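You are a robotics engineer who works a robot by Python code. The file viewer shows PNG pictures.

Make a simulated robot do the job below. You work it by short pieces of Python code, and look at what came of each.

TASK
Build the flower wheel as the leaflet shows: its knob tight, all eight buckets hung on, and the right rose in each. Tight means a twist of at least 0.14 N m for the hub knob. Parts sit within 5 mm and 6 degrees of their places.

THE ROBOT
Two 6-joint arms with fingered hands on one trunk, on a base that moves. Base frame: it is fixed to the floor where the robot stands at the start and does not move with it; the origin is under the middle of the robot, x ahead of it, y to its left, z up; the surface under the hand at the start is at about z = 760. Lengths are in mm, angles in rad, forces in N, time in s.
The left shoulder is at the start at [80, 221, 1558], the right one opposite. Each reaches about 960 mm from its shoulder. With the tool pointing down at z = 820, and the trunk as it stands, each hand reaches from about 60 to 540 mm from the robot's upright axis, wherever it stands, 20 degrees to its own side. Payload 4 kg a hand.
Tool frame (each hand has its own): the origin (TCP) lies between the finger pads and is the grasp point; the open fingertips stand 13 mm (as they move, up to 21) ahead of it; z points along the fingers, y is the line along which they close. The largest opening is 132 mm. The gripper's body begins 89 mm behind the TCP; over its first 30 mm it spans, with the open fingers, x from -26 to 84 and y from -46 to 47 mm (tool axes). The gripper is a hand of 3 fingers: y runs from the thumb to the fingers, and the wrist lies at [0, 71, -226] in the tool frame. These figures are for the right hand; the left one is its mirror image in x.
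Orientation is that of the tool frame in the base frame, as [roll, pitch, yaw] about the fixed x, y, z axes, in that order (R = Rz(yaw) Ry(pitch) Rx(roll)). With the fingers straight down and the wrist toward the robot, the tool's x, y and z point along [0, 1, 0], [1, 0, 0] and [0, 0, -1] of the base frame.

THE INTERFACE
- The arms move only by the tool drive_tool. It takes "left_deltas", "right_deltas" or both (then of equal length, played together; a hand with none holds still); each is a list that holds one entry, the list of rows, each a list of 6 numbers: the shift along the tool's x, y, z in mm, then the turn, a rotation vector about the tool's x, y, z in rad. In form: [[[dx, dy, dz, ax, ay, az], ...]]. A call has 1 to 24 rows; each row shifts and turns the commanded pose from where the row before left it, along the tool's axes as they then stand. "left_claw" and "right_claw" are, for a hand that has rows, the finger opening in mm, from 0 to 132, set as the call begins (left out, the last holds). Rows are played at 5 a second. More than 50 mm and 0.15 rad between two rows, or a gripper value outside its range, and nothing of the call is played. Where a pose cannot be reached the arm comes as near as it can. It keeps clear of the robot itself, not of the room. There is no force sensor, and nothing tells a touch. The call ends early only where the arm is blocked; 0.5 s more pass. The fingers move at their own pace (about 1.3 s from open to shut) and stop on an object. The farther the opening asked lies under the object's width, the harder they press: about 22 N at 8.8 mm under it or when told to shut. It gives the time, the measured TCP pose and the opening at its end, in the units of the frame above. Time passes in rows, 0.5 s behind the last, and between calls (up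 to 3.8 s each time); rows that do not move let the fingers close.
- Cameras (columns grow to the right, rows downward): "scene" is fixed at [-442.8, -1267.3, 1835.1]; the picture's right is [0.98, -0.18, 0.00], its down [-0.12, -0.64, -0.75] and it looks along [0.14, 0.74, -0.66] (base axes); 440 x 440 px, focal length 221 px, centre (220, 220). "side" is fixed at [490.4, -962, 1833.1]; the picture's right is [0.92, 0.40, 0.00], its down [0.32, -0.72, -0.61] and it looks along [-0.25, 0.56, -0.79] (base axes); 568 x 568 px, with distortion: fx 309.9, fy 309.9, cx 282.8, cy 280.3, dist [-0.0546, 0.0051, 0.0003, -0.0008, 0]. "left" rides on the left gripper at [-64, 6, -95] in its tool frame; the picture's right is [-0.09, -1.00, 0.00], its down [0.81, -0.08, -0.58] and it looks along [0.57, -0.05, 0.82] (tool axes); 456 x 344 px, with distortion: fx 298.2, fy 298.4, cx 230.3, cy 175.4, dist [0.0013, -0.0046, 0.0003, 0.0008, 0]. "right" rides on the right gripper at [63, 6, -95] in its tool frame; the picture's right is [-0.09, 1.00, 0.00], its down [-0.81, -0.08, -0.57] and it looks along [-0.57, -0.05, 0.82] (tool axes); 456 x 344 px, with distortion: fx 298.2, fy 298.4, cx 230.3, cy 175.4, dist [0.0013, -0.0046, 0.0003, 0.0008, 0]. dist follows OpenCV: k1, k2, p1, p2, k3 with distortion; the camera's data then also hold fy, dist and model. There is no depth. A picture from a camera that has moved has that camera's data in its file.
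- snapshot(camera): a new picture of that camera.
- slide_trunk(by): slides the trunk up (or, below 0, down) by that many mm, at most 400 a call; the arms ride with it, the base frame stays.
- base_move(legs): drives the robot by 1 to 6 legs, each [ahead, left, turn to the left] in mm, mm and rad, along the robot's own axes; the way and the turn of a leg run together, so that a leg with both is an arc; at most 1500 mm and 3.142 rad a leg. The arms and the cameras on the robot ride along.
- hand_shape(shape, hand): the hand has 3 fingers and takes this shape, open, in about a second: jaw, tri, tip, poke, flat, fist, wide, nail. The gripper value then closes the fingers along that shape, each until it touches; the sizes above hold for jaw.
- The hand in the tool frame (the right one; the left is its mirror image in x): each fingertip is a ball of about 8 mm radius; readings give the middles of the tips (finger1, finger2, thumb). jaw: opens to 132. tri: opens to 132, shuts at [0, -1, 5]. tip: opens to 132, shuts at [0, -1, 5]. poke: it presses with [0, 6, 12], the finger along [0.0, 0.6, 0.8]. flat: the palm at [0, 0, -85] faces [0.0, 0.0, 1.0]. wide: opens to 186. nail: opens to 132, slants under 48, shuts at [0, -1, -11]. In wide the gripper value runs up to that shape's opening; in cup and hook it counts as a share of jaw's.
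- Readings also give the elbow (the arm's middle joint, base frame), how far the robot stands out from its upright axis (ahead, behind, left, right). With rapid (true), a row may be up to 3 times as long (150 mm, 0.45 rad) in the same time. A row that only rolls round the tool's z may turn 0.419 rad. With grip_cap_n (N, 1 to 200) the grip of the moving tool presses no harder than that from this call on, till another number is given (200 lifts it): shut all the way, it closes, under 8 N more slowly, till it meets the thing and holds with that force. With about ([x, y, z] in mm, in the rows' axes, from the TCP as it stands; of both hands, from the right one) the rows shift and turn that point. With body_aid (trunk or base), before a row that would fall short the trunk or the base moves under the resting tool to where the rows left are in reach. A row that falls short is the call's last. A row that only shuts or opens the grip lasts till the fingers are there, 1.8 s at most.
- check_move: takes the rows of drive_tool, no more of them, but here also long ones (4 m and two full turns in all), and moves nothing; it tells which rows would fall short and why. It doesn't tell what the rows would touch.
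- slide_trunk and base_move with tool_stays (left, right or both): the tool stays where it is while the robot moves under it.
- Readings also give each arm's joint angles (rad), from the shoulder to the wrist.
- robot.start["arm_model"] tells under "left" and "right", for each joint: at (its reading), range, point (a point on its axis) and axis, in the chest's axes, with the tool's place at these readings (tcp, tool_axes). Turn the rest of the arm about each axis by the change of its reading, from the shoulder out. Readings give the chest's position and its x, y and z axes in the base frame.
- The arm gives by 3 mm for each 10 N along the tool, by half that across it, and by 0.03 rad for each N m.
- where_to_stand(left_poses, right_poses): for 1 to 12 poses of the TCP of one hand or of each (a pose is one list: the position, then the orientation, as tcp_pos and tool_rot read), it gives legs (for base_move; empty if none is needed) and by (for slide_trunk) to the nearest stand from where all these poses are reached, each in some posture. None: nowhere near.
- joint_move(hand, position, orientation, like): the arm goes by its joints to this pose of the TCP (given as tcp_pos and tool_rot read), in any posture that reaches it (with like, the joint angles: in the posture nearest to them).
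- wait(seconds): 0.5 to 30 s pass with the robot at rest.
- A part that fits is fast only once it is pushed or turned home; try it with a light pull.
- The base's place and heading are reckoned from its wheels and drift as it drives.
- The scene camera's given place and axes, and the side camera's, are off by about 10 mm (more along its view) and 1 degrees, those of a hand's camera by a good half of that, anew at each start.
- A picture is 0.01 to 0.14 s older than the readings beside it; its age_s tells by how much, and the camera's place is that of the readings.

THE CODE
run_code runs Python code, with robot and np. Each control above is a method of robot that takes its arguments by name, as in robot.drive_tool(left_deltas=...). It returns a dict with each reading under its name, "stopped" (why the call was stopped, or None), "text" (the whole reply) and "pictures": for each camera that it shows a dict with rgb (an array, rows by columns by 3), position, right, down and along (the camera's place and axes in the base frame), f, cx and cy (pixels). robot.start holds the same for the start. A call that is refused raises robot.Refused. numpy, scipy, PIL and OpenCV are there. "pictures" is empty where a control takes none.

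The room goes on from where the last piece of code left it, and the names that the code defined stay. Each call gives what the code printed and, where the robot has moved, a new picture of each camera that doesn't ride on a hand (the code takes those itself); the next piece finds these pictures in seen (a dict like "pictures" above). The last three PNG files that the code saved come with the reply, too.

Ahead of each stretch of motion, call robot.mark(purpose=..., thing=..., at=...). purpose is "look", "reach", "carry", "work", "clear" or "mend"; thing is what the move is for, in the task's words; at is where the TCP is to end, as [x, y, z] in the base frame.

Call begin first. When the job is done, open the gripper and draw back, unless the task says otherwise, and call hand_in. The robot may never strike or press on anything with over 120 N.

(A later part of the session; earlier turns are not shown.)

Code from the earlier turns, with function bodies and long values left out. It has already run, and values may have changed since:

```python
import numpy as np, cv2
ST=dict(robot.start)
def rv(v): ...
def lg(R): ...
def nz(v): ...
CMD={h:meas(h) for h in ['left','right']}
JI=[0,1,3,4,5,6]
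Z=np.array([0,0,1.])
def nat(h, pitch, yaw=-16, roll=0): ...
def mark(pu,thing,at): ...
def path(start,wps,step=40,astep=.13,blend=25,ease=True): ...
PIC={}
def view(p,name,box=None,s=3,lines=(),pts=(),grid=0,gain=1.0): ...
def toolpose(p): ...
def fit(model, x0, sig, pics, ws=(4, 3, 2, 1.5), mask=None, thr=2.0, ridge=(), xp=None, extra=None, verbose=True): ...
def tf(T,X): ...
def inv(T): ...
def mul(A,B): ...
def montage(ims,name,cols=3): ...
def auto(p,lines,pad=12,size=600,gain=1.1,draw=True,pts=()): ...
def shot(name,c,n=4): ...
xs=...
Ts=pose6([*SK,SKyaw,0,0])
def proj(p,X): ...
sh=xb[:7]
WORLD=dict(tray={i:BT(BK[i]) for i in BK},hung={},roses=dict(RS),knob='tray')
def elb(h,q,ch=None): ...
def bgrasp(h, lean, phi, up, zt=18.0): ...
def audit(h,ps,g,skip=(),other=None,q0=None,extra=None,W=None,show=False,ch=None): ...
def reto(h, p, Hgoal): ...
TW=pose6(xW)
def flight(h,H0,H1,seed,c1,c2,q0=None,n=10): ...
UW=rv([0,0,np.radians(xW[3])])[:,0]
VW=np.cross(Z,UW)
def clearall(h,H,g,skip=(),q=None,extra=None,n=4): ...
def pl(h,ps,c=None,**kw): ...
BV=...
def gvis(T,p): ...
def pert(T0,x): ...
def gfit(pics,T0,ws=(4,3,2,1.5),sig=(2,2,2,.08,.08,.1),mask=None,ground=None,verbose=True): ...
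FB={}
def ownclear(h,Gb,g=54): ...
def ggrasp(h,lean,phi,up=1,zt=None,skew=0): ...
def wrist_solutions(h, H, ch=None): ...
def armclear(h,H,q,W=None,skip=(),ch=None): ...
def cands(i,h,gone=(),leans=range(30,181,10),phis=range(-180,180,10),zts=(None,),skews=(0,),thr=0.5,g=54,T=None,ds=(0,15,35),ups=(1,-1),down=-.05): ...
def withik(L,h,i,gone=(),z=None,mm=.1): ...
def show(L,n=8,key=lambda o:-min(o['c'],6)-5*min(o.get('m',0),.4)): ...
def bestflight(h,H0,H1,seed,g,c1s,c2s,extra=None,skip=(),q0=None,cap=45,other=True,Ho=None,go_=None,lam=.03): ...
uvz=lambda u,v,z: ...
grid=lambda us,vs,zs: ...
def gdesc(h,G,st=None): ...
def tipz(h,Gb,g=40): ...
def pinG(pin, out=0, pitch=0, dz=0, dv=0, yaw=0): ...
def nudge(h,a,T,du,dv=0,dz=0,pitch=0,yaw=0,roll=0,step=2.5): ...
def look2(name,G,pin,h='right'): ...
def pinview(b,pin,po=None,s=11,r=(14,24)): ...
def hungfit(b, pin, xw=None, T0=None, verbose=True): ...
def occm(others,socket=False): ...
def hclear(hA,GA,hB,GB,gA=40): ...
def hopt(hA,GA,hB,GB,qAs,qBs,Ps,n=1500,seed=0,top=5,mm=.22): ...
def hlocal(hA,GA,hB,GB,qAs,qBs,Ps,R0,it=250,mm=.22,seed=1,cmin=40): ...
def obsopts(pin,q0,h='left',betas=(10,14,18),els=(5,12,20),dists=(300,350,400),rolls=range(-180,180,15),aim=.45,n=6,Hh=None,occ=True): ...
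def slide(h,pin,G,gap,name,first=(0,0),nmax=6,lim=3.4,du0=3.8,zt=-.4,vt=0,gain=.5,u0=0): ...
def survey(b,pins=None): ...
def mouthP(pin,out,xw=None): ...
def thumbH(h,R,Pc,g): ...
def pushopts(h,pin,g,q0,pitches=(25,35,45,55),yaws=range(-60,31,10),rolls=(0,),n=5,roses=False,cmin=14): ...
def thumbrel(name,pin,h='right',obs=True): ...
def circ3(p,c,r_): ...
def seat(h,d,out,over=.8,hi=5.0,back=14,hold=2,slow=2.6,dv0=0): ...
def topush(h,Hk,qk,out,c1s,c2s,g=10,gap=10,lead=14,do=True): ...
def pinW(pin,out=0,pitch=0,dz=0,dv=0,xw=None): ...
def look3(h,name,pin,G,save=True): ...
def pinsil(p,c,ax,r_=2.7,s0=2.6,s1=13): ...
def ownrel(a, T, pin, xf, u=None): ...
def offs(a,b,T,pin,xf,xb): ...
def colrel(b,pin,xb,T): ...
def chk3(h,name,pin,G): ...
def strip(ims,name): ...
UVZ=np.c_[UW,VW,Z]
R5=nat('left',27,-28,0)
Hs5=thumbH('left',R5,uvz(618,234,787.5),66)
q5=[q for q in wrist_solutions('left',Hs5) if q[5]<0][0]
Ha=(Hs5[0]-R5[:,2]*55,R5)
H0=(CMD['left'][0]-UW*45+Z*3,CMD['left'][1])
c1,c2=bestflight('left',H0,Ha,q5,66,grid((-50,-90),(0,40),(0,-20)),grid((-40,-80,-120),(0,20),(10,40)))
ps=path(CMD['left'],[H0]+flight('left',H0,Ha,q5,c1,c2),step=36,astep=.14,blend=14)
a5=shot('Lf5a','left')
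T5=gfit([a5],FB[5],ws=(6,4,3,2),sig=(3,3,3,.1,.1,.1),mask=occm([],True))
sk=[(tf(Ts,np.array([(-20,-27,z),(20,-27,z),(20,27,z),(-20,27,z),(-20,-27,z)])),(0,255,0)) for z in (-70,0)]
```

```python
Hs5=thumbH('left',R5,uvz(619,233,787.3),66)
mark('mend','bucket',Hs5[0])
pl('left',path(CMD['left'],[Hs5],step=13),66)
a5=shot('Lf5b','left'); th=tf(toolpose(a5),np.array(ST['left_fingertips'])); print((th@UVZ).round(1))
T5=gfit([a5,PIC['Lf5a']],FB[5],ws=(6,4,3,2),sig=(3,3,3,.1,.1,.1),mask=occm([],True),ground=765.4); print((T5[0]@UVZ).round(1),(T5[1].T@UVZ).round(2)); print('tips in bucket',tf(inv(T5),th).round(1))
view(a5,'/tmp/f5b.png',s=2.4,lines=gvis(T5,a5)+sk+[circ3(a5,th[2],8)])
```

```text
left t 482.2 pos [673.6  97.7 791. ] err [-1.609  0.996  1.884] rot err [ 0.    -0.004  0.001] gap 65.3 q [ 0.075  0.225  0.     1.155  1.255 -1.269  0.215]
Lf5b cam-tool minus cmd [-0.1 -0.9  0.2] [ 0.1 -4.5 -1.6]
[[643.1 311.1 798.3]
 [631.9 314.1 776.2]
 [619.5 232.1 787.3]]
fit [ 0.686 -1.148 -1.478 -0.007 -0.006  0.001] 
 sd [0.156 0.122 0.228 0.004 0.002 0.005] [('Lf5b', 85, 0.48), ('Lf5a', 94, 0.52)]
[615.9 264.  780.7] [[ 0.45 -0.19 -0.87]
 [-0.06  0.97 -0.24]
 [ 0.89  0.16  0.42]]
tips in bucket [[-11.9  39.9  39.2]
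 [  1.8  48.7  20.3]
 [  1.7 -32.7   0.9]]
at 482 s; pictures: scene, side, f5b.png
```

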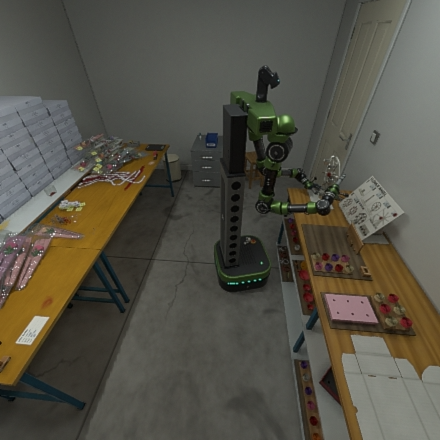

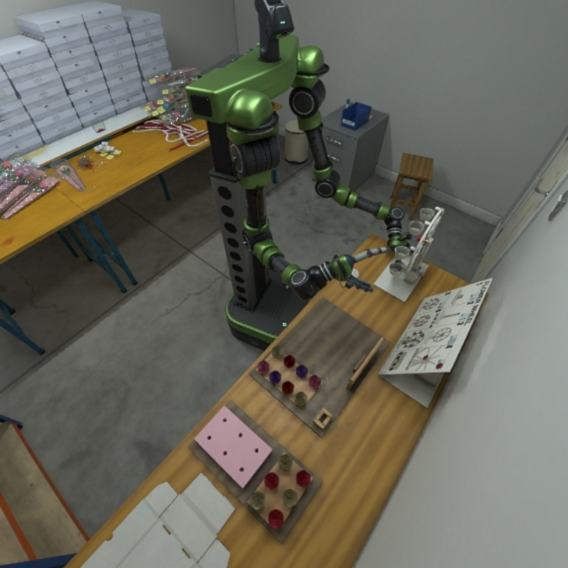

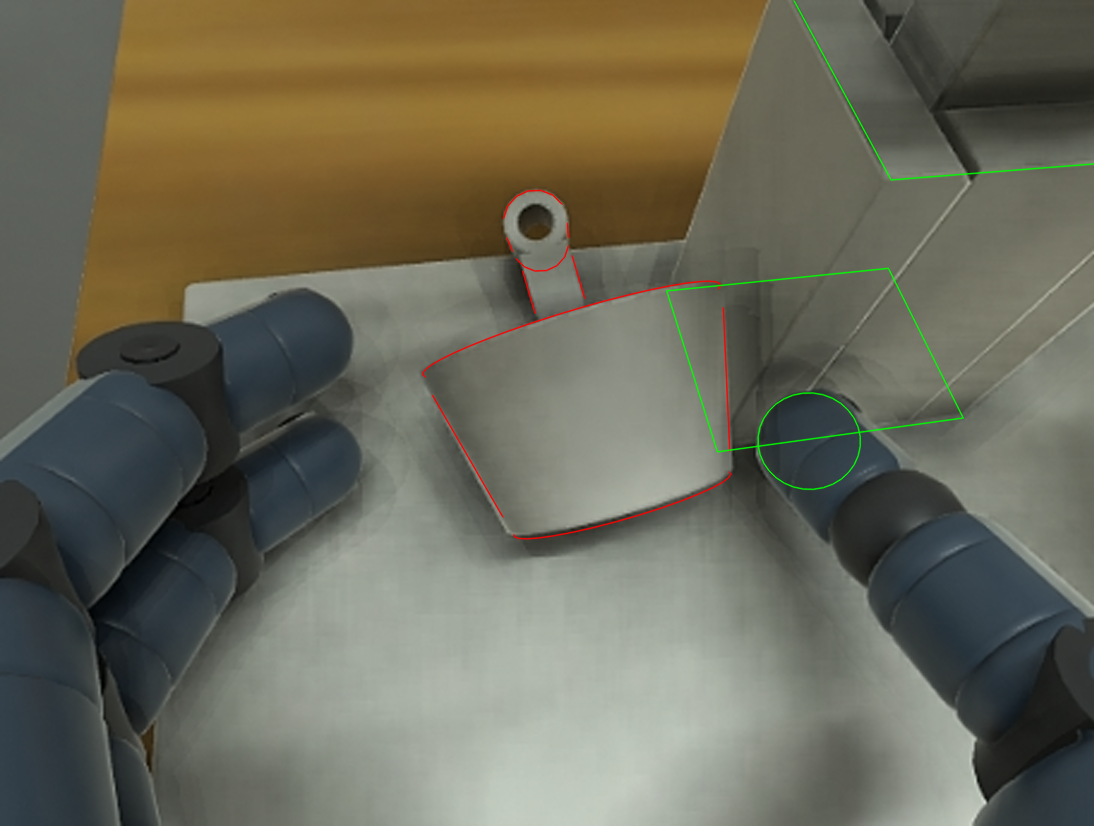

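```python
H0=CMD['left']; H1=(H0[0]+uvz(0,12,0),H0[1]); H2=(H0[0]+uvz(2,28,0),H0[1])
mark('mend','bucket',H2[0]); pl('left',path(H0,[H1,H2],step=5.5,blend=3),66)
a5=shot('Lf5c','left'); th=tf(toolpose(a5),np.array(ST['left_fingertips'])); print((th@UVZ).round(1))
view(a5,'/tmp/f5c.png',s=2.4,lines=sk+[circ3(a5,th[2],8)],grid=20)
```

```text
left t 484.3 pos [684.7 123.  790.5] err [ 0.049 -0.14   1.384] rot err [ 0.001 -0.001  0.001] gap 65.2 q [ 0.129  0.265  0.     1.103  1.253 -1.316  0.185]
Lf5c cam-tool minus cmd [ 0.4 -0.2  1.4] [-0.3 -4.4 -0.2]
[[645.3 340.1 799.5]
 [634.1 343.  777.4]
 [621.8 261.  788.6]]
at 484 s; pictures: scene, side, f5c.png
```

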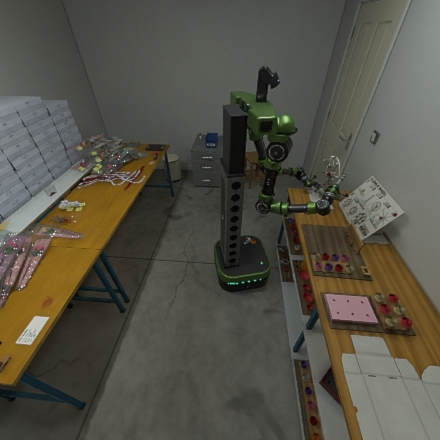

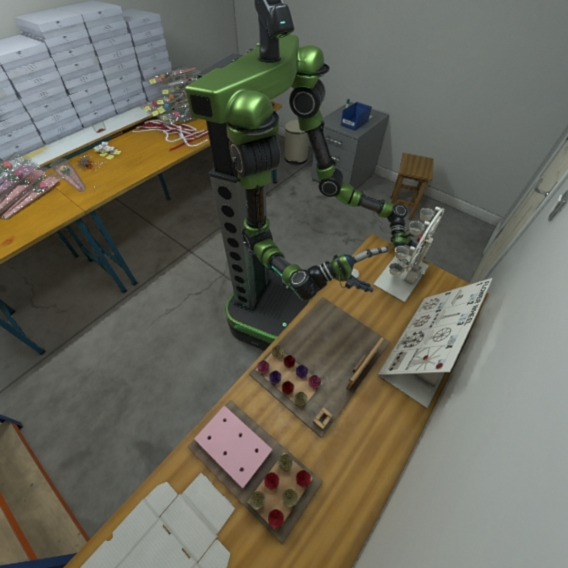

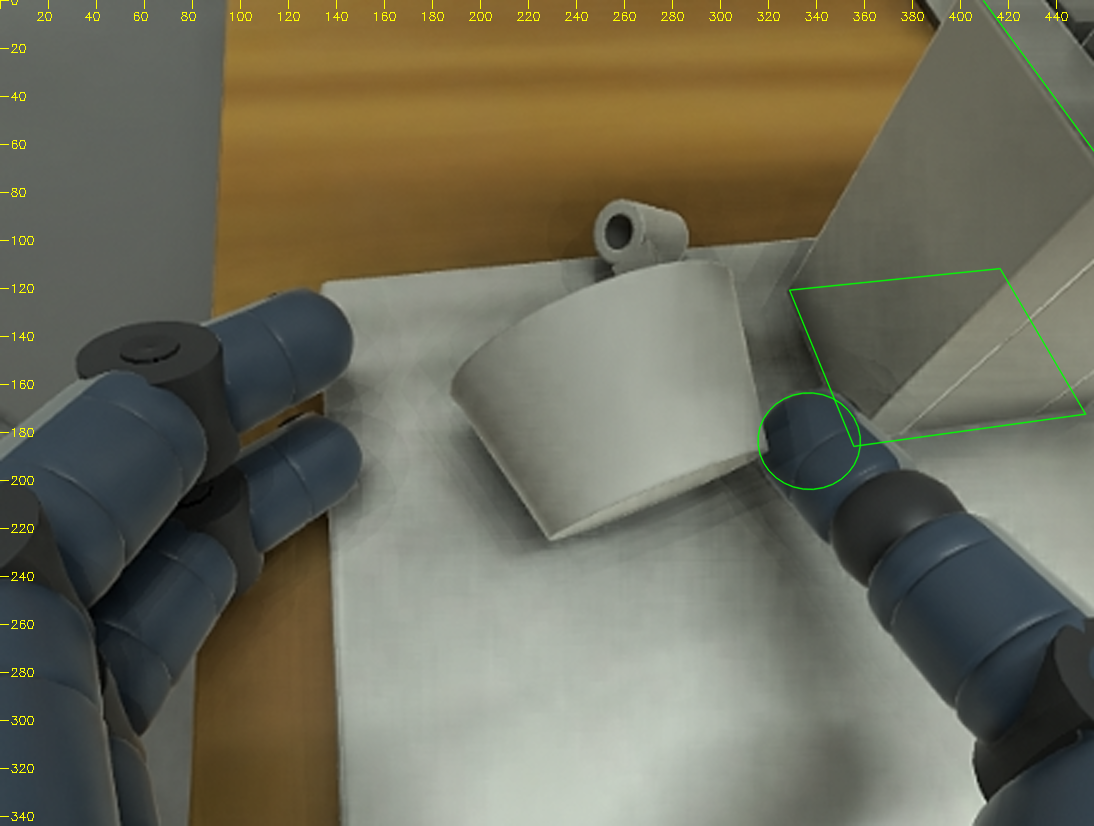

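```python
def Tuv(o,hdg,el,roll):
    a=np.radians(hdg);e=np.radians(el); z=uvz(np.cos(a)*np.cos(e),np.sin(a)*np.cos(e),np.sin(e)); x=nz(-Z+z*z[2]); x=rv(z*np.radians(roll))@x
    return uvz(*o),np.c_[x,np.cross(z,x),z]
print((Tuv((0,0,0),10,25,-15)[1].T@UVZ).round(2))
from scipy.optimize import least_squares
def f_(x):
    T=Tuv(x[:3],*x[3:]); r=list(proj(a5,tf(T,(24.8,0,sh[3]))[None])[0]-[258,96])+list(proj(a5,tf(T,(41.8,0,sh[3]))[None])[0]-[277,100])+list(proj(a5,tf(T,(0,0,0))[None])[0]-[274,206])+list(proj(a5,tf(T,(0,0,29.1))[None])[0]-[247,137])
    return r+[(tf(T,BV)[:,2].min()-765.4)*2]
x=least_squares(f_,[622,284,782,15,18,-40]); print(x.x.round(1),x.fun.round(1))
T5=gfit([a5],Tuv(x.x[:3],*x.x[3:]),ws=(10,7,5,3,2),sig=(4,4,4,.15,.15,.15),ground=765.2); print((T5[0]@UVZ).round(1),(T5[1].T@UVZ).round(2)); print('tips in bucket',tf(inv(T5),th).round(1))
view(a5,'/tmp/f5c2.png',s=2.4,lines=gvis(T5,a5))
```

```text
[[ 0.45 -0.18 -0.88]
 [-0.06  0.97 -0.23]
 [ 0.89  0.16  0.42]]
[617.3 287.6 786.5  10.7  10.2 -51.4] [ 0.5 -0.8 -0.5  0.9 -0.2 -1.2  0.2  1.4  0.5]
fit [-0.592  0.359 -1.794  0.04  -0.039  0.004] 
 sd [0.131 0.121 0.244 0.005 0.003 0.008] [('Lf5c', 84, 0.66)]
[616.8 287.7 783.8] [[ 0.29 -0.74 -0.61]
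 [ 0.06  0.65 -0.76]
 [ 0.96  0.19  0.23]]
tips in bucket [[-39.9  23.7  40.6]
 [-31.9  41.7  25.3]
 [ 18.2 -20.7   0.9]]
at 484 s; pictures: f5c2.png
```

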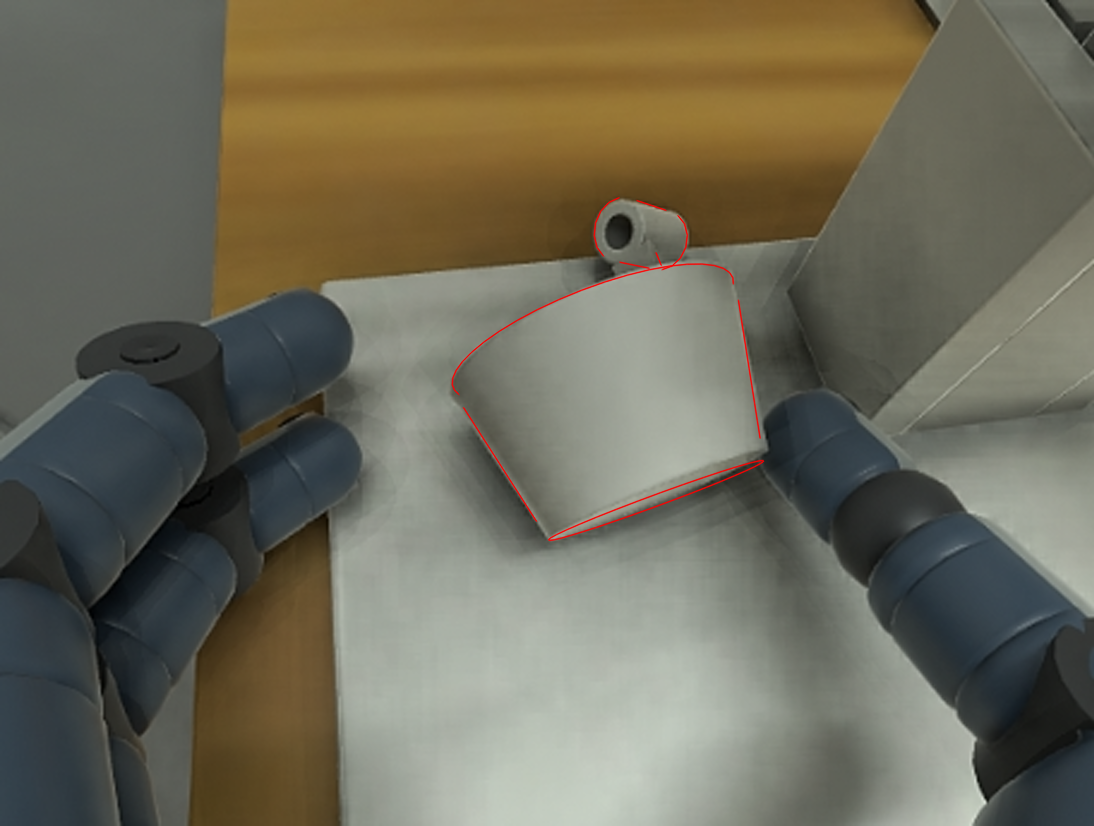

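```python
best=[]
for o_,hd_,el_,ro_ in (((618.5,287,783),15,13.5,-50),((619,287,782.5),17,13.5,-50),((618,287,783),14,16,-48)):
    T_=gfit([a5],Tuv(o_,hd_,el_,ro_),ws=(4,3,2,1.5),sig=(4,4,4,.15,.15,.15),ground=765.2); print((T_[0]@UVZ).round(1),(T_[1].T@UVZ).round(2).tolist()); best.append(T_)
T5=best[0]
montage([auto(a5,gvis(T5,a5),size=800,gain=1.2),auto(a5,gvis(T5,a5),size=800,draw=False,gain=1.2)],'/tmp/f5c3.png',2)
```

```text
fit [-1.404 -0.12   1.455  0.026  0.02   0.02 ] 
 sd [0.121 0.136 0.242 0.004 0.003 0.011] [('Lf5c', 78, 0.28)]
[617.1 287.1 784.3] [[0.33, -0.69, -0.64], [0.02, 0.69, -0.73], [0.95, 0.22, 0.24]]
fit [-1.905 -0.572  1.985  0.049  0.044  0.014] 
 sd [0.122 0.139 0.244 0.004 0.003 0.011] [('Lf5c', 79, 0.3)]
[617.  287.1 784.3] [[0.33, -0.69, -0.65], [0.02, 0.69, -0.72], [0.95, 0.22, 0.24]]
fit [-0.721  0.05   0.709 -0.018  0.035 -0.01 ] 
 sd [0.12  0.136 0.242 0.004 0.003 0.011] [('Lf5c', 78, 0.28)]
[617.1 287.1 784.3] [[0.33, -0.69, -0.64], [0.02, 0.69, -0.73], [0.95, 0.22, 0.24]]
at 484 s; pictures: f5c3.png
```

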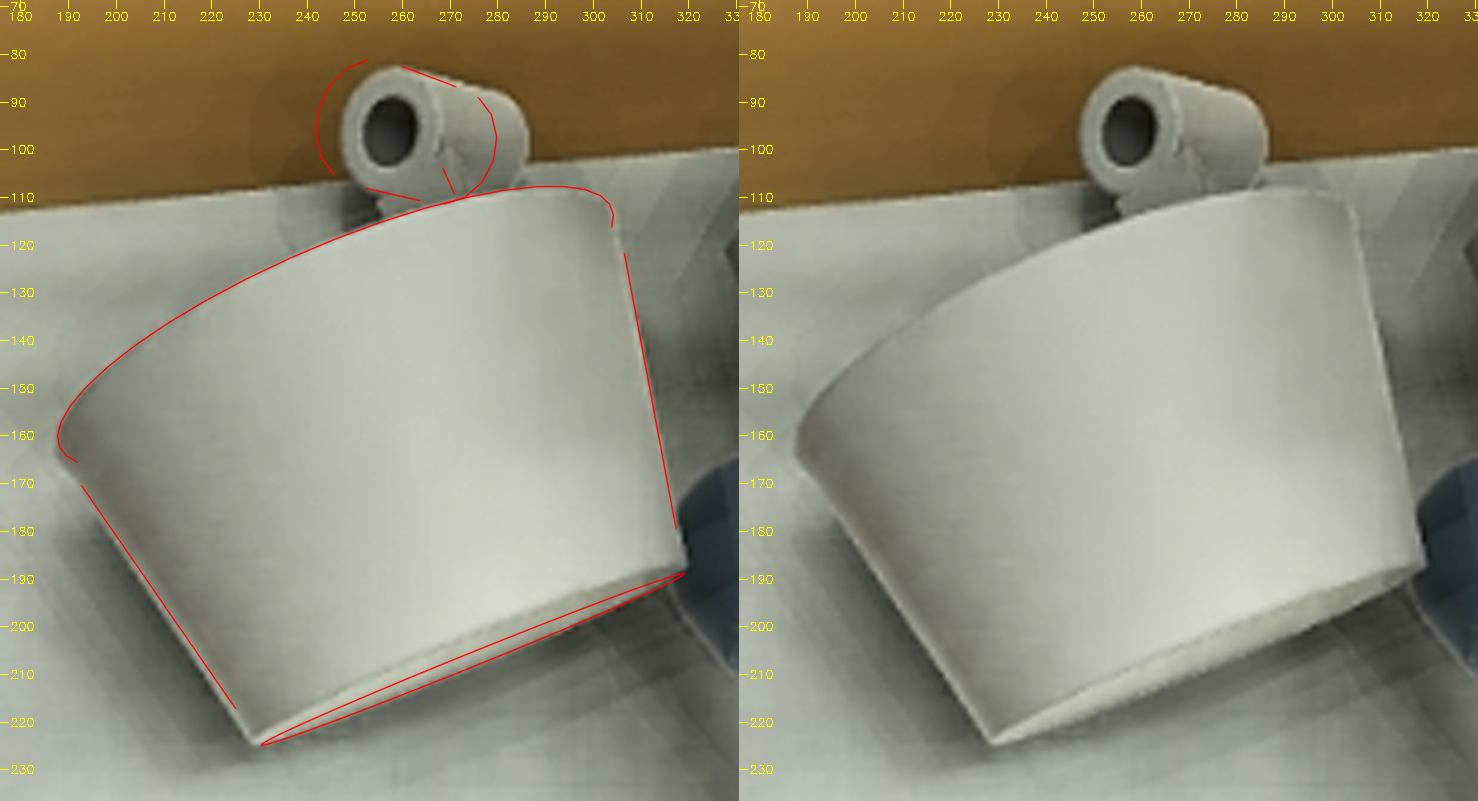

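```python
def mfit(pics,T0,n=24,sd=(1.5,1.5,1.5,.05,.05,.08),ff=gfit,ws=(4,3,2,1.5),seed=0,**kw):
    rg=np.random.default_rng(seed); out=[]
    for i in range(n):
        T_=ff(pics,pert(T0,rg.normal(size=6)*sd*(i>0)),ws=ws,sig=(4,4,4,.15,.15,.15),verbose=False,**kw)
        out.append((sum(float((d[2]>0).sum()) for d in fit.data),T_,[np.shape(z) for z in fit.data[0]] if i==0 else 0))
    out.sort(key=lambda o:-o[0]); return out
out=mfit([a5],Tuv((618,287.3,783),12,17,-50))
for o_ in out[:8]: print(o_[0],(o_[1][0]@UVZ).round(1),(o_[1][1].T@UVZ)[[0,2]].round(2).tolist(),round(tf(o_[1],BV)[:,2].min(),1))
T5=out[0][1]
montage([auto(a5,gvis(T5,a5),size=800,gain=1.2)],'/tmp/f5c4.png',1)
```

```text
88.0 [618.5 287.4 781. ] [[0.29, -0.8, -0.53], [0.96, 0.21, 0.2]] 761.9
85.0 [616.4 287.7 785.4] [[0.34, -0.56, -0.76], [0.94, 0.22, 0.26]] 764.1
82.0 [616.5 287.7 785.1] [[0.33, -0.68, -0.65], [0.94, 0.22, 0.25]] 767.1
82.0 [616.4 287.6 785.4] [[0.34, -0.56, -0.76], [0.94, 0.22, 0.26]] 764.1
82.0 [616.8 287.9 784.2] [[0.29, -0.74, -0.61], [0.96, 0.18, 0.23]] 766.0
81.0 [616.5 287.6 785.1] [[0.33, -0.68, -0.65], [0.94, 0.22, 0.25]] 767.0
76.0 [616.7 287.8 783.3] [[0.3, -0.73, -0.62], [0.95, 0.18, 0.25]] 765.4
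76.0 [616.4 287.7 785.4] [[0.33, -0.76, -0.56], [0.94, 0.22, 0.26]] 767.7
at 484 s; pictures: f5c4.png
```

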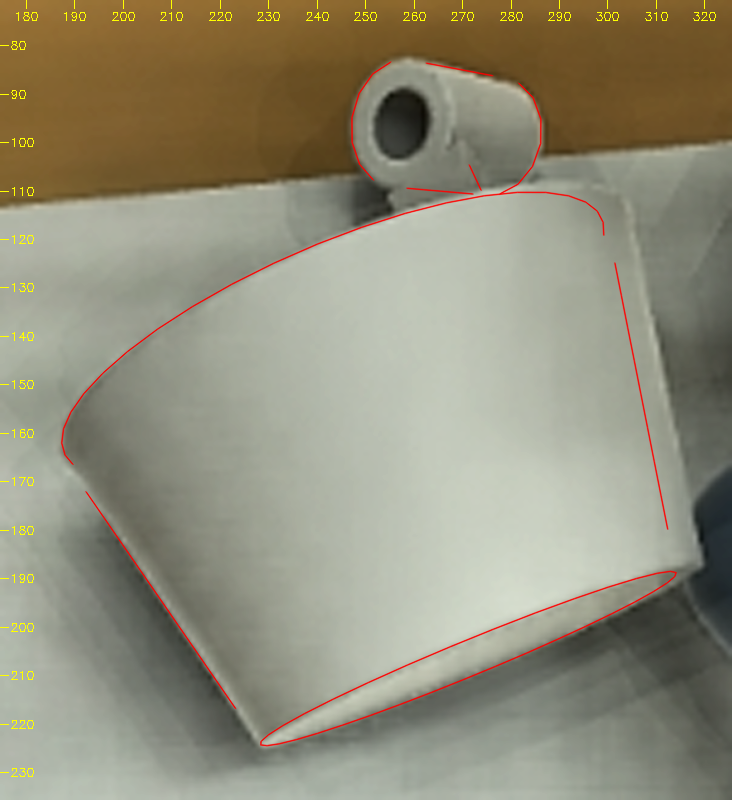

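```python
T5=Tuv((616.6,287.5,784.3),12.5,14.5,-53); print((T5[1].T@UVZ).round(2)); FB[5]=T5; WORLD['tray'][5]=T5
print('down in bucket',(T5[1].T@-Z).round(2), np.degrees(np.arctan2(*(T5[1].T@-Z)[[1,0]])))
L=cands(5,'left',leans=range(130,161,5),phis=range(0,111,10),zts=(13.5,15),ups=(1,-1),ds=(0,8),thr=0.5)
L=withik(L,'left',5); print(len(L)); show(L,14)
# right-hand options at pin 247.5
for lean in (25,35):
  for ph in (-30,-20,-10,0,10,20,30):
    Gb=bgrasp('right',lean,ph,1,17.5); H=mul(pinG(247.5,0,1.5),Gb); qs_=[q for q in wrist_solutions('right',H) if q[5]<0]
    print(lean,ph,clearall('right',H,58,skip=('b5',),n=2),[(q[JI].round(2).tolist(),round(elb('right',q)),round(armclear('right',H,q)[0])) for q in qs_])
```

```text
[[ 0.32 -0.75 -0.58]
 [ 0.06  0.63 -0.77]
 [ 0.95  0.21  0.25]]
down in bucket [ 0.58  0.77 -0.25] 52.999999999999986
16
    {'up': -1, 'lean': 135, 'phi': 40, 'zt': 13.5, 'sk': 0, 'c': 2.7, 'k': 'socket', 'm': 1.06} hd -14 pitch 29 [-0.31  0.13  1.35 -0.96 -0.95 -0.48]
    {'up': -1, 'lean': 130, 'phi': 40, 'zt': 13.5, 'sk': 0, 'c': 2.5, 'k': 'socket', 'm': 0.49} hd -15 pitch 34 [-0.3   0.15  1.37  2.28  1.    2.51]
    {'up': -1, 'lean': 130, 'phi': 40, 'zt': 13.5, 'sk': 0, 'c': 2.5, 'k': 'socket', 'm': 1.01} hd -15 pitch 34 [-0.3   0.15  1.37 -0.87 -1.   -0.63]
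    {'up': -1, 'lean': 130, 'phi': 40, 'zt': 15, 'sk': 0, 'c': 2.4, 'k': 'socket', 'm': 0.49} hd -15 pitch 34 [-0.3   0.15  1.37  2.28  1.    2.51]
    {'up': -1, 'lean': 130, 'phi': 40, 'zt': 15, 'sk': 0, 'c': 2.4, 'k': 'socket', 'm': 1.01} hd -15 pitch 34 [-0.3   0.15  1.37 -0.87 -1.   -0.63]
    {'up': -1, 'lean': 135, 'phi': 40, 'zt': 13.5, 'sk': 0, 'c': 2.7, 'k': 'socket', 'm': 0.34} hd -14 pitch 29 [-0.32  0.13  1.35  2.18  0.95  2.66]
    {'up': -1, 'lean': 135, 'phi': 40, 'zt': 15, 'sk': 0, 'c': 2.4, 'k': 'socket', 'm': 1.06} hd -14 pitch 29 [-0.31  0.13  1.35 -0.96 -0.95 -0.48]
    {'up': -1, 'lean': 135, 'phi': 40, 'zt': 15, 'sk': 0, 'c': 2.4, 'k': 'socket', 'm': 0.34} hd -14 pitch 29 [-0.31  0.13  1.35  2.18  0.95  2.66]
    {'up': -1, 'lean': 130, 'phi': 30, 'zt': 15, 'sk': 0, 'c': 1.0, 'k': 'plate', 'm': 1.11} hd -24 pitch 31 [-0.23  0.13  1.4  -0.65 -0.9  -0.72]
    {'up': -1, 'lean': 135, 'phi': 30, 'zt': 15, 'sk': 0, 'c': 1.0, 'k': 'plate', 'm': 0.43} hd -21 pitch 27 [-0.24  0.11  1.38  2.39  0.84  2.58]
    {'up': -1, 'lean': 135, 'phi': 30, 'zt': 15, 'sk': 0, 'c': 1.0, 'k': 'plate', 'm': 1.17} hd -21 pitch 27 [-0.24  0.11  1.38 -0.75 -0.84 -0.57]
    {'up': -1, 'lean': 130, 'phi': 30, 'zt': 15, 'sk': 0, 'c': 1.0, 'k': 'plate', 'm': 0.37} hd -24 pitch 31 [-0.23  0.13  1.4   2.49  0.9   2.42]
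    {'up': -1, 'lean': 130, 'phi': 30, 'zt': 13.5, 'sk': 0, 'c': 0.6, 'k': 'plate', 'm': 1.11} hd -24 pitch 31 [-0.23  0.13  1.41 -0.65 -0.9  -0.72]
    {'up': -1, 'lean': 135, 'phi': 30, 'zt': 13.5, 'sk': 0, 'c': 0.6, 'k': 'plate', 'm': 0.42} hd -21 pitch 27 [-0.24  0.11  1.39  2.39  0.84  2.58]
25 -30 [('wheel', 8.2, [66.0, -2.0, -103.0]), ('knob', 14.1, [66.0, 14.0, -103.0])] [([-0.65, 0.5, 1.2, -0.28, -0.96, 2.93], 160, 43)]
25 -20 [('wheel', 7.3, [66.0, -2.0, -103.0]), ('knob', 13.7, [66.0, 14.0, -103.0])] [([-0.62, 0.45, 1.27, -0.1, -0.94, 2.68], 157, 43)]
25 -10 [('wheel', 6.9, [66.0, -2.0, -103.0]), ('knob', 13.9, [66.0, 14.0, -103.0])] [([-0.58, 0.42, 1.32, 0.08, -0.96, 2.43], 156, 42)]
25 0 [('wheel', 6.9, [66.0, -2.0, -103.0]), ('knob', 14.8, [66.0, 14.0, -103.0])] [([-0.55, 0.4, 1.34, 0.26, -1.0, 2.18], 158, 26)]
25 10 [('wheel', 7.2, [66.0, 14.0, -103.0]), ('h67.5', 15.5, [0.0, 71.0, -226.0])] [([-0.51, 0.4, 1.35, 0.42, -1.07, 1.95], 162, 11)]
25 20 [('h67.5', -1.1, [0.0, 71.0, -226.0]), ('wheel', 5.4, [66.0, 14.0, -103.0])] [([-0.47, 0.41, 1.34, 0.56, -1.16, 1.74], 169, -6)]
25 30 [('h67.5', -17.6, [0.0, 71.0, -226.0]), ('wheel', 4.0, [66.0, 14.0, -103.0])] [([-0.43, 0.43, 1.31, 0.66, -1.26, 1.55], 179, -23)]
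35 -30 [('wheel', 25.1, [66.0, -2.0, -103.0]), ('h292.5', 30.4, [12.0, 37.0, 4.0])] []
35 -20 [('wheel', 26.3, [66.0, -2.0, -103.0]), ('h292.5', 27.6, [12.0, 43.0, -10.0])] [([-0.68, 0.42, 1.27, -0.32, -0.87, 2.75], 141, 75)]
35 -10 [('h292.5', 24.6, [12.0, 43.0, -10.0]), ('knob', 26.6, [66.0, 14.0, -103.0])] [([-0.64, 0.37, 1.34, -0.1, -0.84, 2.47], 137, 75)]
35 0 [('h292.5', 22.5, [12.0, 46.0, -17.0]), ('knob', 24.5, [66.0, 14.0, -103.0])] [([-0.6, 0.33, 1.4, 0.12, -0.86, 2.18], 137, 62)]
35 10 [('h292.5', 17.8, [-12.0, 46.0, -17.0]), ('socket', 18.6, [12.0, 37.0, 4.0])] [([-0.55, 0.31, 1.42, 0.34, -0.91, 1.91], 139, 46)]
35 20 [('socket', 13.1, [12.0, 37.0, 4.0]), ('h292.5', 13.6, [-12.0, 48.0, -26.0])] [([-0.49, 0.31, 1.43, 0.52, -1.0, 1.66], 145, 30)]
35 30 [('socket', 8.3, [12.0, 37.0, 4.0]), ('wheel', 10.9, [12.0, 43.0, -10.0])] [([-0.44, 0.32, 1.41, 0.67, -1.12, 1.44], 154, 9)]
at 484 s; pictures: none, as the robot has not moved
```

```python
for lean in (135,142,150):
  for ph in (30,40,53,65):
    Gb=ggrasp('left',lean,ph,1,14.5); H=mul(T5,Gb); z=H[1][:,2]
    print(lean,ph,'hd %.0f pitch %.0f'%(np.degrees(np.arctan2(z[1],z[0])),np.degrees(-np.arcsin(z[2]))),'camz %.2f'%(-H[1][2,0]),tipz('left',Gb),round(ownclear('left',Gb,54),1),clearall('left',H,54,skip=('b5',),n=3),[(q[JI].round(2).tolist(),round(elb('left',q)),round(armclear('left',H,q)[0])) for q in wrist_solutions('left',H) if q[5]<0])
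```

```text
135 30 hd -21 pitch 27 camz 0.81 [ 6.  23.  14.5] 19.5 [('plate', -8.1, [12.0, 35.0, 4.0]), ('table', -3.1, [12.0, 35.0, 4.0]), ('socket', 5.9, [-0.0, -42.0, -10.0])] [([0.06, 0.18, 1.14, 1.6, -1.05, 0.39], 164, 51)]
135 40 hd -14 pitch 29 camz 0.84 [ 6.  23.  14.5] 15.3 [('plate', -3.0, [12.0, 35.0, 4.0]), ('socket', 1.7, [-0.0, -42.0, -10.0]), ('table', 1.9, [12.0, 35.0, 4.0])] [([0.01, 0.14, 1.25, 1.41, -0.92, 0.47], 148, 70)]
135 53 hd -3 pitch 30 camz 0.86 [ 6.  23.  14.5] 9.8 [('socket', -3.1, [-0.0, -45.0, -17.0]), ('plate', 4.2, [12.0, 35.0, 4.0]), ('table', 9.1, [12.0, 35.0, 4.0])] [([-0.07, 0.11, 1.35, 1.12, -0.78, 0.61], 135, 89)]
135 65 hd 7 pitch 30 camz 0.85 [ 6.  23.  14.5] 5.2 [('socket', -6.4, [-0.0, -45.0, -17.0]), ('plate', 7.2, [-0.0, -35.0, 4.0]), ('table', 12.2, [-0.0, -35.0, 4.0])] [([-0.16, 0.1, 1.39, 0.78, -0.67, 0.81], 129, 100)]
142 30 hd -18 pitch 21 camz 0.86 [ 7.1 21.9 14.5] 19.5 [('plate', -8.6, [12.0, 35.0, 4.0]), ('table', -3.7, [12.0, 35.0, 4.0]), ('socket', 5.6, [-0.0, -42.0, -10.0])] [([0.05, 0.17, 1.08, 1.75, -1.01, 0.17], 159, 27)]
142 40 hd -12 pitch 23 camz 0.90 [ 7.1 21.9 14.5] 15.3 [('plate', -3.7, [12.0, 35.0, 4.0]), ('table', 1.3, [12.0, 35.0, 4.0]), ('socket', 1.6, [-0.0, -42.0, -10.0])] [([-0.0, 0.12, 1.19, 1.58, -0.87, 0.23], 144, 45)]
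142 53 hd -3 pitch 23 camz 0.92 [ 7.1 21.9 14.5] 9.8 [('socket', -2.1, [-0.0, -45.0, -17.0]), ('plate', 3.5, [12.0, 35.0, 4.0]), ('table', 8.4, [12.0, 35.0, 4.0])] [([-0.07, 0.09, 1.29, 1.31, -0.71, 0.35], 131, 64)]
142 65 hd 5 pitch 23 camz 0.90 [ 7.1 21.9 14.5] 5.2 [('socket', -5.1, [-0.0, -45.0, -17.0]), ('plate', 7.2, [-0.0, -35.0, 4.0]), ('table', 12.2, [-0.0, -35.0, 4.0])] [([-0.15, 0.08, 1.34, 0.99, -0.58, 0.53], 124, 75)]
150 30 hd -15 pitch 13 camz 0.90 [ 8.5 20.5 14.5] 19.5 [('plate', -10.4, [12.0, 45.0, -17.0]), ('table', -5.5, [12.0, 45.0, -17.0]), ('socket', 5.3, [-0.0, -42.0, -10.0])] [([0.02, 0.18, 0.97, 1.94, -1.02, -0.1], 160, -1)]
150 40 hd -10 pitch 15 camz 0.94 [ 8.5 20.5 14.5] 15.3 [('plate', -4.2, [12.0, 35.0, 4.0]), ('table', 0.7, [12.0, 35.0, 4.0]), ('socket', 1.4, [-0.0, -42.0, -10.0])] [([-0.01, 0.13, 1.09, 1.81, -0.86, -0.08], 145, 16)]
150 53 hd -3 pitch 16 camz 0.96 [ 8.5 20.5 14.5] 9.8 [('socket', -1.8, [-0.0, -42.0, -10.0]), ('plate', 2.9, [12.0, 35.0, 4.0]), ('table', 7.9, [12.0, 35.0, 4.0])] [([-0.08, 0.09, 1.2, 1.59, -0.68, -0.02], 131, 34)]
150 65 hd 3 pitch 15 camz 0.95 [ 8.5 20.5 14.5] 5.2 [('socket', -4.0, [-0.0, -45.0, -17.0]), ('plate', 7.2, [-0.0, -35.0, 4.0]), ('table', 11.6, [32.0, -8.0, -125.0])] [([-0.14, 0.07, 1.26, 1.32, -0.52, 0.11], 123, 45)]
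at 484 s; pictures: none, as the robot has not moved
```

```python
T5p=(T5[0]+VW*5,T5[1]); Gb5=ggrasp('left',140,52,1,14.5); Hg=mul(T5p,Gb5); print(clearall('left',Hg,54,skip=('b5',),n=3))
Rn=Hg[1]; c_=np.array([0,-(56/2+8.6),4.0]); P0=tf(CMD['left'],c_); P1=P0+uvz(-1,-4.5,0)
print((P0@UVZ).round(1),(tf(Hg,c_)@UVZ).round(1))
ps=[(p_-R_@c_,R_) for p_,R_ in path((P0,CMD['left'][1]),[(P1,Rn)],astep=.1)]
WORLD['tray'][5]=T5p
for H in ps: print(clearall('left',H,56,n=3))
Q=audit('left',ps,56)
```

```text
[('socket', 0.7, [-0.0, -45.0, -17.0]), ('plate', 3.1, [12.0, 35.0, 4.0]), ('table', 8.0, [12.0, 35.0, 4.0])]
[622.1 265.9 787.3] [637.8 258.7 788.8]
[('b5', 0.6, [-0.0, -36.0, 4.0]), ('plate', 2.8, [12.0, 36.0, 4.0]), ('table', 7.8, [12.0, 36.0, 4.0])]
[('b5', 1.4, [-0.0, -36.0, 4.0]), ('plate', 2.6, [12.0, 36.0, 4.0]), ('table', 7.5, [12.0, 36.0, 4.0])]
[('b5', 2.3, [-0.0, -36.0, 4.0]), ('plate', 2.3, [12.0, 36.0, 4.0]), ('table', 7.3, [12.0, 36.0, 4.0])]
[('plate', 2.0, [12.0, 36.0, 4.0]), ('b5', 3.1, [-0.0, -36.0, 4.0]), ('table', 7.0, [12.0, 36.0, 4.0])]
[('plate', 1.7, [12.0, 36.0, 4.0]), ('b5', 3.9, [-0.0, -36.0, 4.0]), ('table', 6.7, [12.0, 36.0, 4.0])]
[('plate', 1.6, [12.0, 36.0, 4.0]), ('b5', 4.2, [-0.0, -36.0, 4.0]), ('table', 6.5, [12.0, 36.0, 4.0])]
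left n 6 ikerr 0.000 margin 0.75 step 0.12 clear 1 b5 @0 hands 391 elbow 123 q [-0.04  0.05  1.35  1.27 -0.76  0.41]
at 484 s; pictures: none, as the robot has not moved
```

```python
Rm=CMD['left'][1]@rv(lg(CMD['left'][1].T@Rn)*.35)
ps=[(p_-R_@c_,R_) for p_,R_ in path((P0,CMD['left'][1]),[(P0+uvz(0,4,.5),Rm),(P0+uvz(-1,-1,1.3),Rn)],astep=.1,blend=0)]
mark('mend','bucket',ps[-1][0]); pl('left',ps,56)
a5=shot('Lf5d','left'); th=tf(toolpose(a5),np.array(ST['left_fingertips'])); print((th@UVZ).round(1))
out=mfit([a5],(T5[0]+VW*7,T5[1]),n=16,ws=(6,4,3,2,1.5),ground=765.4)
for o_ in out[:5]: print(o_[0],(o_[1][0]@UVZ).round(1),(o_[1][1].T@UVZ)[[0,2]].round(2).tolist(),round(tf(o_[1],BV)[:,2].min(),1))
T5=out[0][1]; view(a5,'/tmp/f5d.png',s=2.6,lines=gvis(T5,a5)+sk,grid=20)
```

```text
left t 486.1 pos [667.5 125.3 791.9] err [-0.4    0.073  2.197] rot err [-0.002 -0.004  0.003] gap 56.2 q [-0.031  0.047  0.     1.365  1.274 -0.768  0.412]
Lf5d cam-tool minus cmd [-1.3 -0.2  1.1] [-2.6 -3.3  6.7]
[[609.3 337.2 798.6]
 [600.8 334.5 776.8]
 [620.3 264.1 790.2]]
86.0 [615.5 295.7 785.3] [[0.13, -0.8, -0.58], [0.98, 0.03, 0.18]] 765.6
84.0 [615.4 295.6 785.1] [[0.13, -0.81, -0.57], [0.98, 0.04, 0.17]] 765.2
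80.0 [615.3 295.7 785.4] [[0.13, -0.8, -0.58], [0.98, 0.03, 0.18]] 765.5
73.0 [615.9 295.5 784.5] [[0.16, -0.8, -0.59], [0.98, 0.05, 0.19]] 765.3
64.0 [615.7 295.8 784.3] [[0.18, -0.73, -0.65], [0.97, 0.03, 0.24]] 765.6
at 486 s; pictures: scene, side, f5d.png
```

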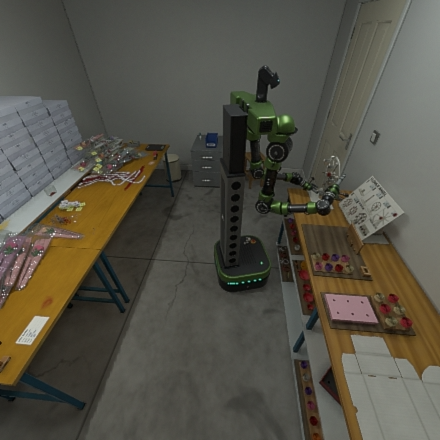

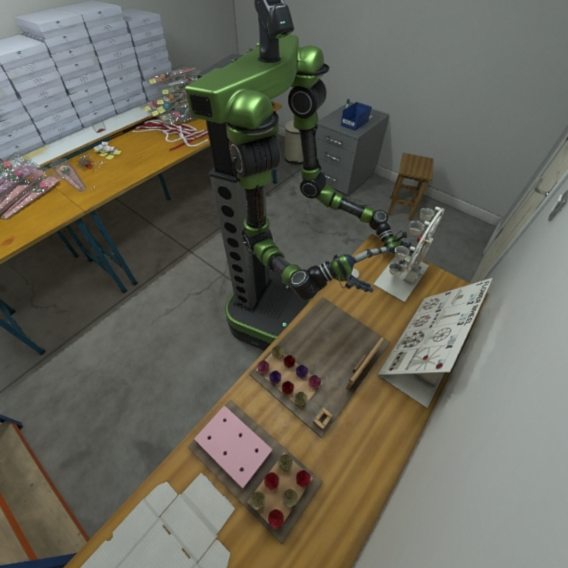

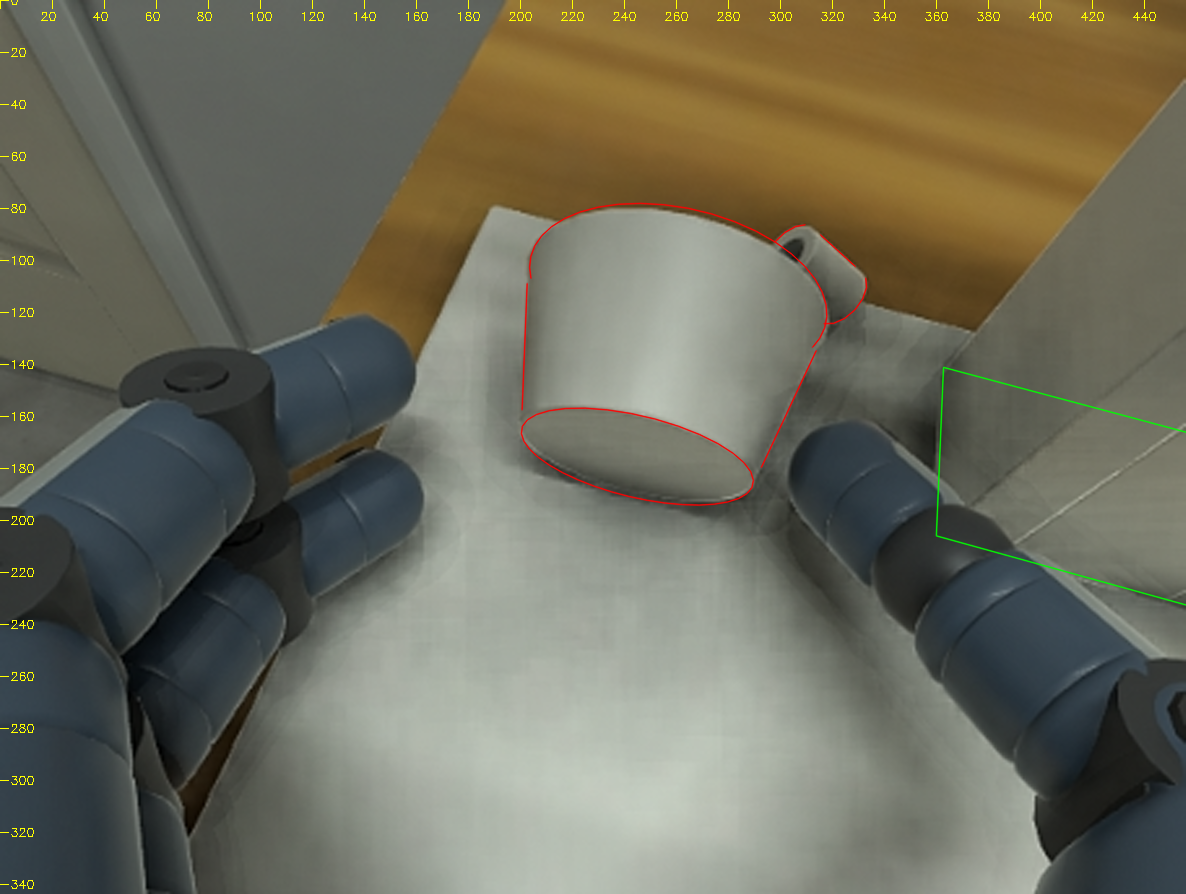

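```python
T5=(uvz(615.6,295.6,784.6),out[3][1][1]); FB[5]=T5; WORLD['tray'][5]=T5
dn=T5[1].T@-Z; print(dn.round(2),np.degrees(np.arctan2(dn[1],dn[0])))
for lean in (140,146,152):
  for ph in (54,60,66):
    Gb=ggrasp('left',lean,ph,1,14.5); H=mul(T5,Gb); z=H[1][:,2]
    print(lean,ph,'hd %.0f pitch %.0f'%(np.degrees(np.arctan2(z[1],z[0])),np.degrees(-np.arcsin(z[2]))),tipz('left',Gb),round(ownclear('left',Gb,54),1),clearall('left',H,56,skip=('b5',),n=2),[(q[JI].round(2).tolist(),round(armclear('left',H,q)[0])) for q in wrist_solutions('left',H) if q[5]<0],[(pr,hclear('left',Gb,'right',bgrasp('right',35,pr,1,17.5))) for pr in (-20,-10,0)])
```

```text
[ 0.59  0.79 -0.19] 53.34270813672213
140 54 hd -12 pitch 29 [ 6.8 22.2 14.5] 9.4 [('plate', 3.9, [12.0, 36.0, 4.0]), ('socket', 6.8, [-0.0, -42.0, -10.0])] [([0.01, 0.15, 1.28, 1.2, -0.98, 0.42], 83)] [(-20, (np.float64(12.1), np.float64(17.3), np.float64(15.6))), (-10, (np.float64(7.8), np.float64(12.7), np.float64(11.1))), (0, (np.float64(3.6), np.float64(8.1), np.float64(7.0)))]
140 60 hd -8 pitch 29 [ 6.8 22.2 14.5] 7.0 [('socket', 5.8, [-0.0, -42.0, -10.0]), ('plate', 7.5, [12.0, 36.0, 4.0])] [([-0.02, 0.13, 1.32, 1.09, -0.92, 0.45], 90)] [(-20, (np.float64(12.6), np.float64(14.6), np.float64(14.3))), (-10, (np.float64(10.4), np.float64(15.5), np.float64(13.8))), (0, (np.float64(6.1), np.float64(10.8), np.float64(9.4)))]
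140 66 hd -3 pitch 28 [ 6.8 22.2 14.5] 4.9 [('socket', 5.2, [-0.0, -42.0, -10.0]), ('plate', 6.0, [-0.0, -36.0, 4.0])] [([-0.06, 0.11, 1.35, 0.97, -0.86, 0.5], 94)] [(-20, (np.float64(9.1), np.float64(11.2), np.float64(10.9))), (-10, (np.float64(12.9), np.float64(16.9), np.float64(16.4))), (0, (np.float64(8.7), np.float64(13.6), np.float64(12.0)))]
146 54 hd -12 pitch 23 [ 7.8 21.2 14.5] 9.4 [('plate', 3.3, [12.0, 36.0, 4.0]), ('socket', 7.2, [-0.0, -42.0, -10.0])] [([0.02, 0.14, 1.23, 1.34, -0.94, 0.22], 62)] [(-20, (np.float64(12.1), np.float64(16.3), np.float64(16.0))), (-10, (np.float64(7.8), np.float64(11.8), np.float64(11.6))), (0, (np.float64(3.6), np.float64(7.4), np.float64(7.0)))]
146 60 hd -9 pitch 23 [ 7.8 21.2 14.5] 7.0 [('socket', 6.2, [-0.0, -42.0, -10.0]), ('plate', 7.0, [12.0, 36.0, 4.0])] [([-0.01, 0.12, 1.27, 1.23, -0.88, 0.25], 68)] [(-20, (np.float64(13.3), np.float64(15.3), np.float64(15.4))), (-10, (np.float64(10.4), np.float64(14.5), np.float64(14.2))), (0, (np.float64(6.1), np.float64(10.1), np.float64(9.8)))]
146 66 hd -5 pitch 22 [ 7.8 21.2 14.5] 4.9 [('socket', 5.7, [-0.0, -42.0, -10.0]), ('plate', 6.0, [-0.0, -36.0, 4.0])] [([-0.05, 0.1, 1.3, 1.12, -0.81, 0.28], 73)] [(-20, (np.float64(10.1), np.float64(12.1), np.float64(12.1))), (-10, (np.float64(12.9), np.float64(17.2), np.float64(16.9))), (0, (np.float64(8.7), np.float64(12.7), np.float64(12.4)))]
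152 54 hd -12 pitch 17 [ 8.9 20.1 14.5] 9.4 [('plate', 2.9, [12.0, 36.0, 4.0]), ('socket', 7.5, [-0.0, -42.0, -10.0])] [([0.02, 0.14, 1.16, 1.49, -0.93, 0.01], 39)] [(-20, (np.float64(11.5), np.float64(15.3), np.float64(16.3))), (-10, (np.float64(7.1), np.float64(10.8), np.float64(11.7))), (0, (np.float64(2.7), np.float64(6.3), np.float64(7.0)))]
152 60 hd -9 pitch 17 [ 8.9 20.1 14.5] 7.0 [('plate', 6.5, [12.0, 36.0, 4.0]), ('socket', 6.6, [-0.0, -42.0, -10.0])] [([-0.0, 0.12, 1.2, 1.39, -0.86, 0.02], 46)] [(-20, (np.float64(13.2), np.float64(15.0), np.float64(16.2))), (-10, (np.float64(9.7), np.float64(13.5), np.float64(14.5))), (0, (np.float64(5.3), np.float64(9.0), np.float64(9.8)))]
152 66 hd -6 pitch 16 [ 8.9 20.1 14.5] 4.9 [('plate', 6.0, [-0.0, -36.0, 4.0]), ('socket', 6.2, [-0.0, -42.0, -10.0])] [([-0.03, 0.1, 1.24, 1.29, -0.79, 0.04], 51)] [(-20, (np.float64(10.2), np.float64(12.0), np.float64(12.8))), (-10, (np.float64(12.4), np.float64(16.2), np.float64(17.3))), (0, (np.float64(8.0), np.float64(11.7), np.float64(12.6)))]
at 486 s; pictures: none, as the robot has not moved
```

```python
Gb5=ggrasp('left',147,60,1,14.2); Hg=mul(T5,Gb5); H1=reto('left',a5,Hg); H1=((H1[0]+Hg[0])/2,Hg[1])
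ps=path(CMD['left'],[H1],step=6,astep=.05)
print([clearall('left',H,56,n=2) for H in ps])
assert min(clearall('left',H,56,n=1)[0][1] for H in ps)>1.5
mark('mend','bucket',H1[0]); pl('left',ps,56)
a5=shot('Lf5e','left'); T5=gfit([a5,PIC['Lf5d']],T5,ws=(4,3,2,1.5),ground=765.4); gdesc('left',mul(inv(toolpose(a5)),T5)); print((T5[0]@UVZ).round(1),(T5[1].T@UVZ)[[0,2]].round(2))
view(a5,'/tmp/f5e.png',s=2.2,lines=gvis(T5,a5))
```

```text
[[('b5', 3.0, [-0.0, -36.0, 4.0]), ('plate', 3.3, [12.0, 36.0, 4.0])], [('b5', 3.7, [-0.0, -36.0, 4.0]), ('plate', 3.9, [12.0, 36.0, 4.0])], [('b5', 4.5, [-0.0, -36.0, 4.0]), ('plate', 4.6, [12.0, 36.0, 4.0])], [('plate', 5.3, [12.0, 36.0, 4.0]), ('b5', 5.3, [-0.0, -36.0, 4.0])], [('b5', 5.5, [-12.0, 36.0, 4.0]), ('plate', 6.0, [12.0, 36.0, 4.0])], [('b5', 4.5, [-12.0, 36.0, 4.0]), ('plate', 6.3, [12.0, 36.0, 4.0])]]
left t 487.8 pos [682.2 115.  790.7] err [-0.043 -1.24   2.343] rot err [-0.002 -0.002 -0.001] gap 56.2 q [-0.009  0.112  0.     1.267  1.264 -0.873  0.206]
Lf5e cam-tool minus cmd [ 0.4 -2.2  0.4] [-1.8 -2.4 -1.4]
fit [ 0.834 -0.915 -0.674  0.012  0.027 -0.03 ] 
 sd [0.129 0.074 0.172 0.004 0.002 0.007] [('Lf5e', 67, 0.55), ('Lf5d', 79, 0.62)]
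lean 147.3 phi 64.2 skew -1.6 tips z [19.9  8.3 15.6] az [168. 135. -30.] pen [-4.7 -6.8 -8.7]
[616.6 295.5 784. ] [[ 0.13 -0.81 -0.57]
 [ 0.98  0.02  0.19]]
at 488 s; pictures: scene, side, f5e.png
```

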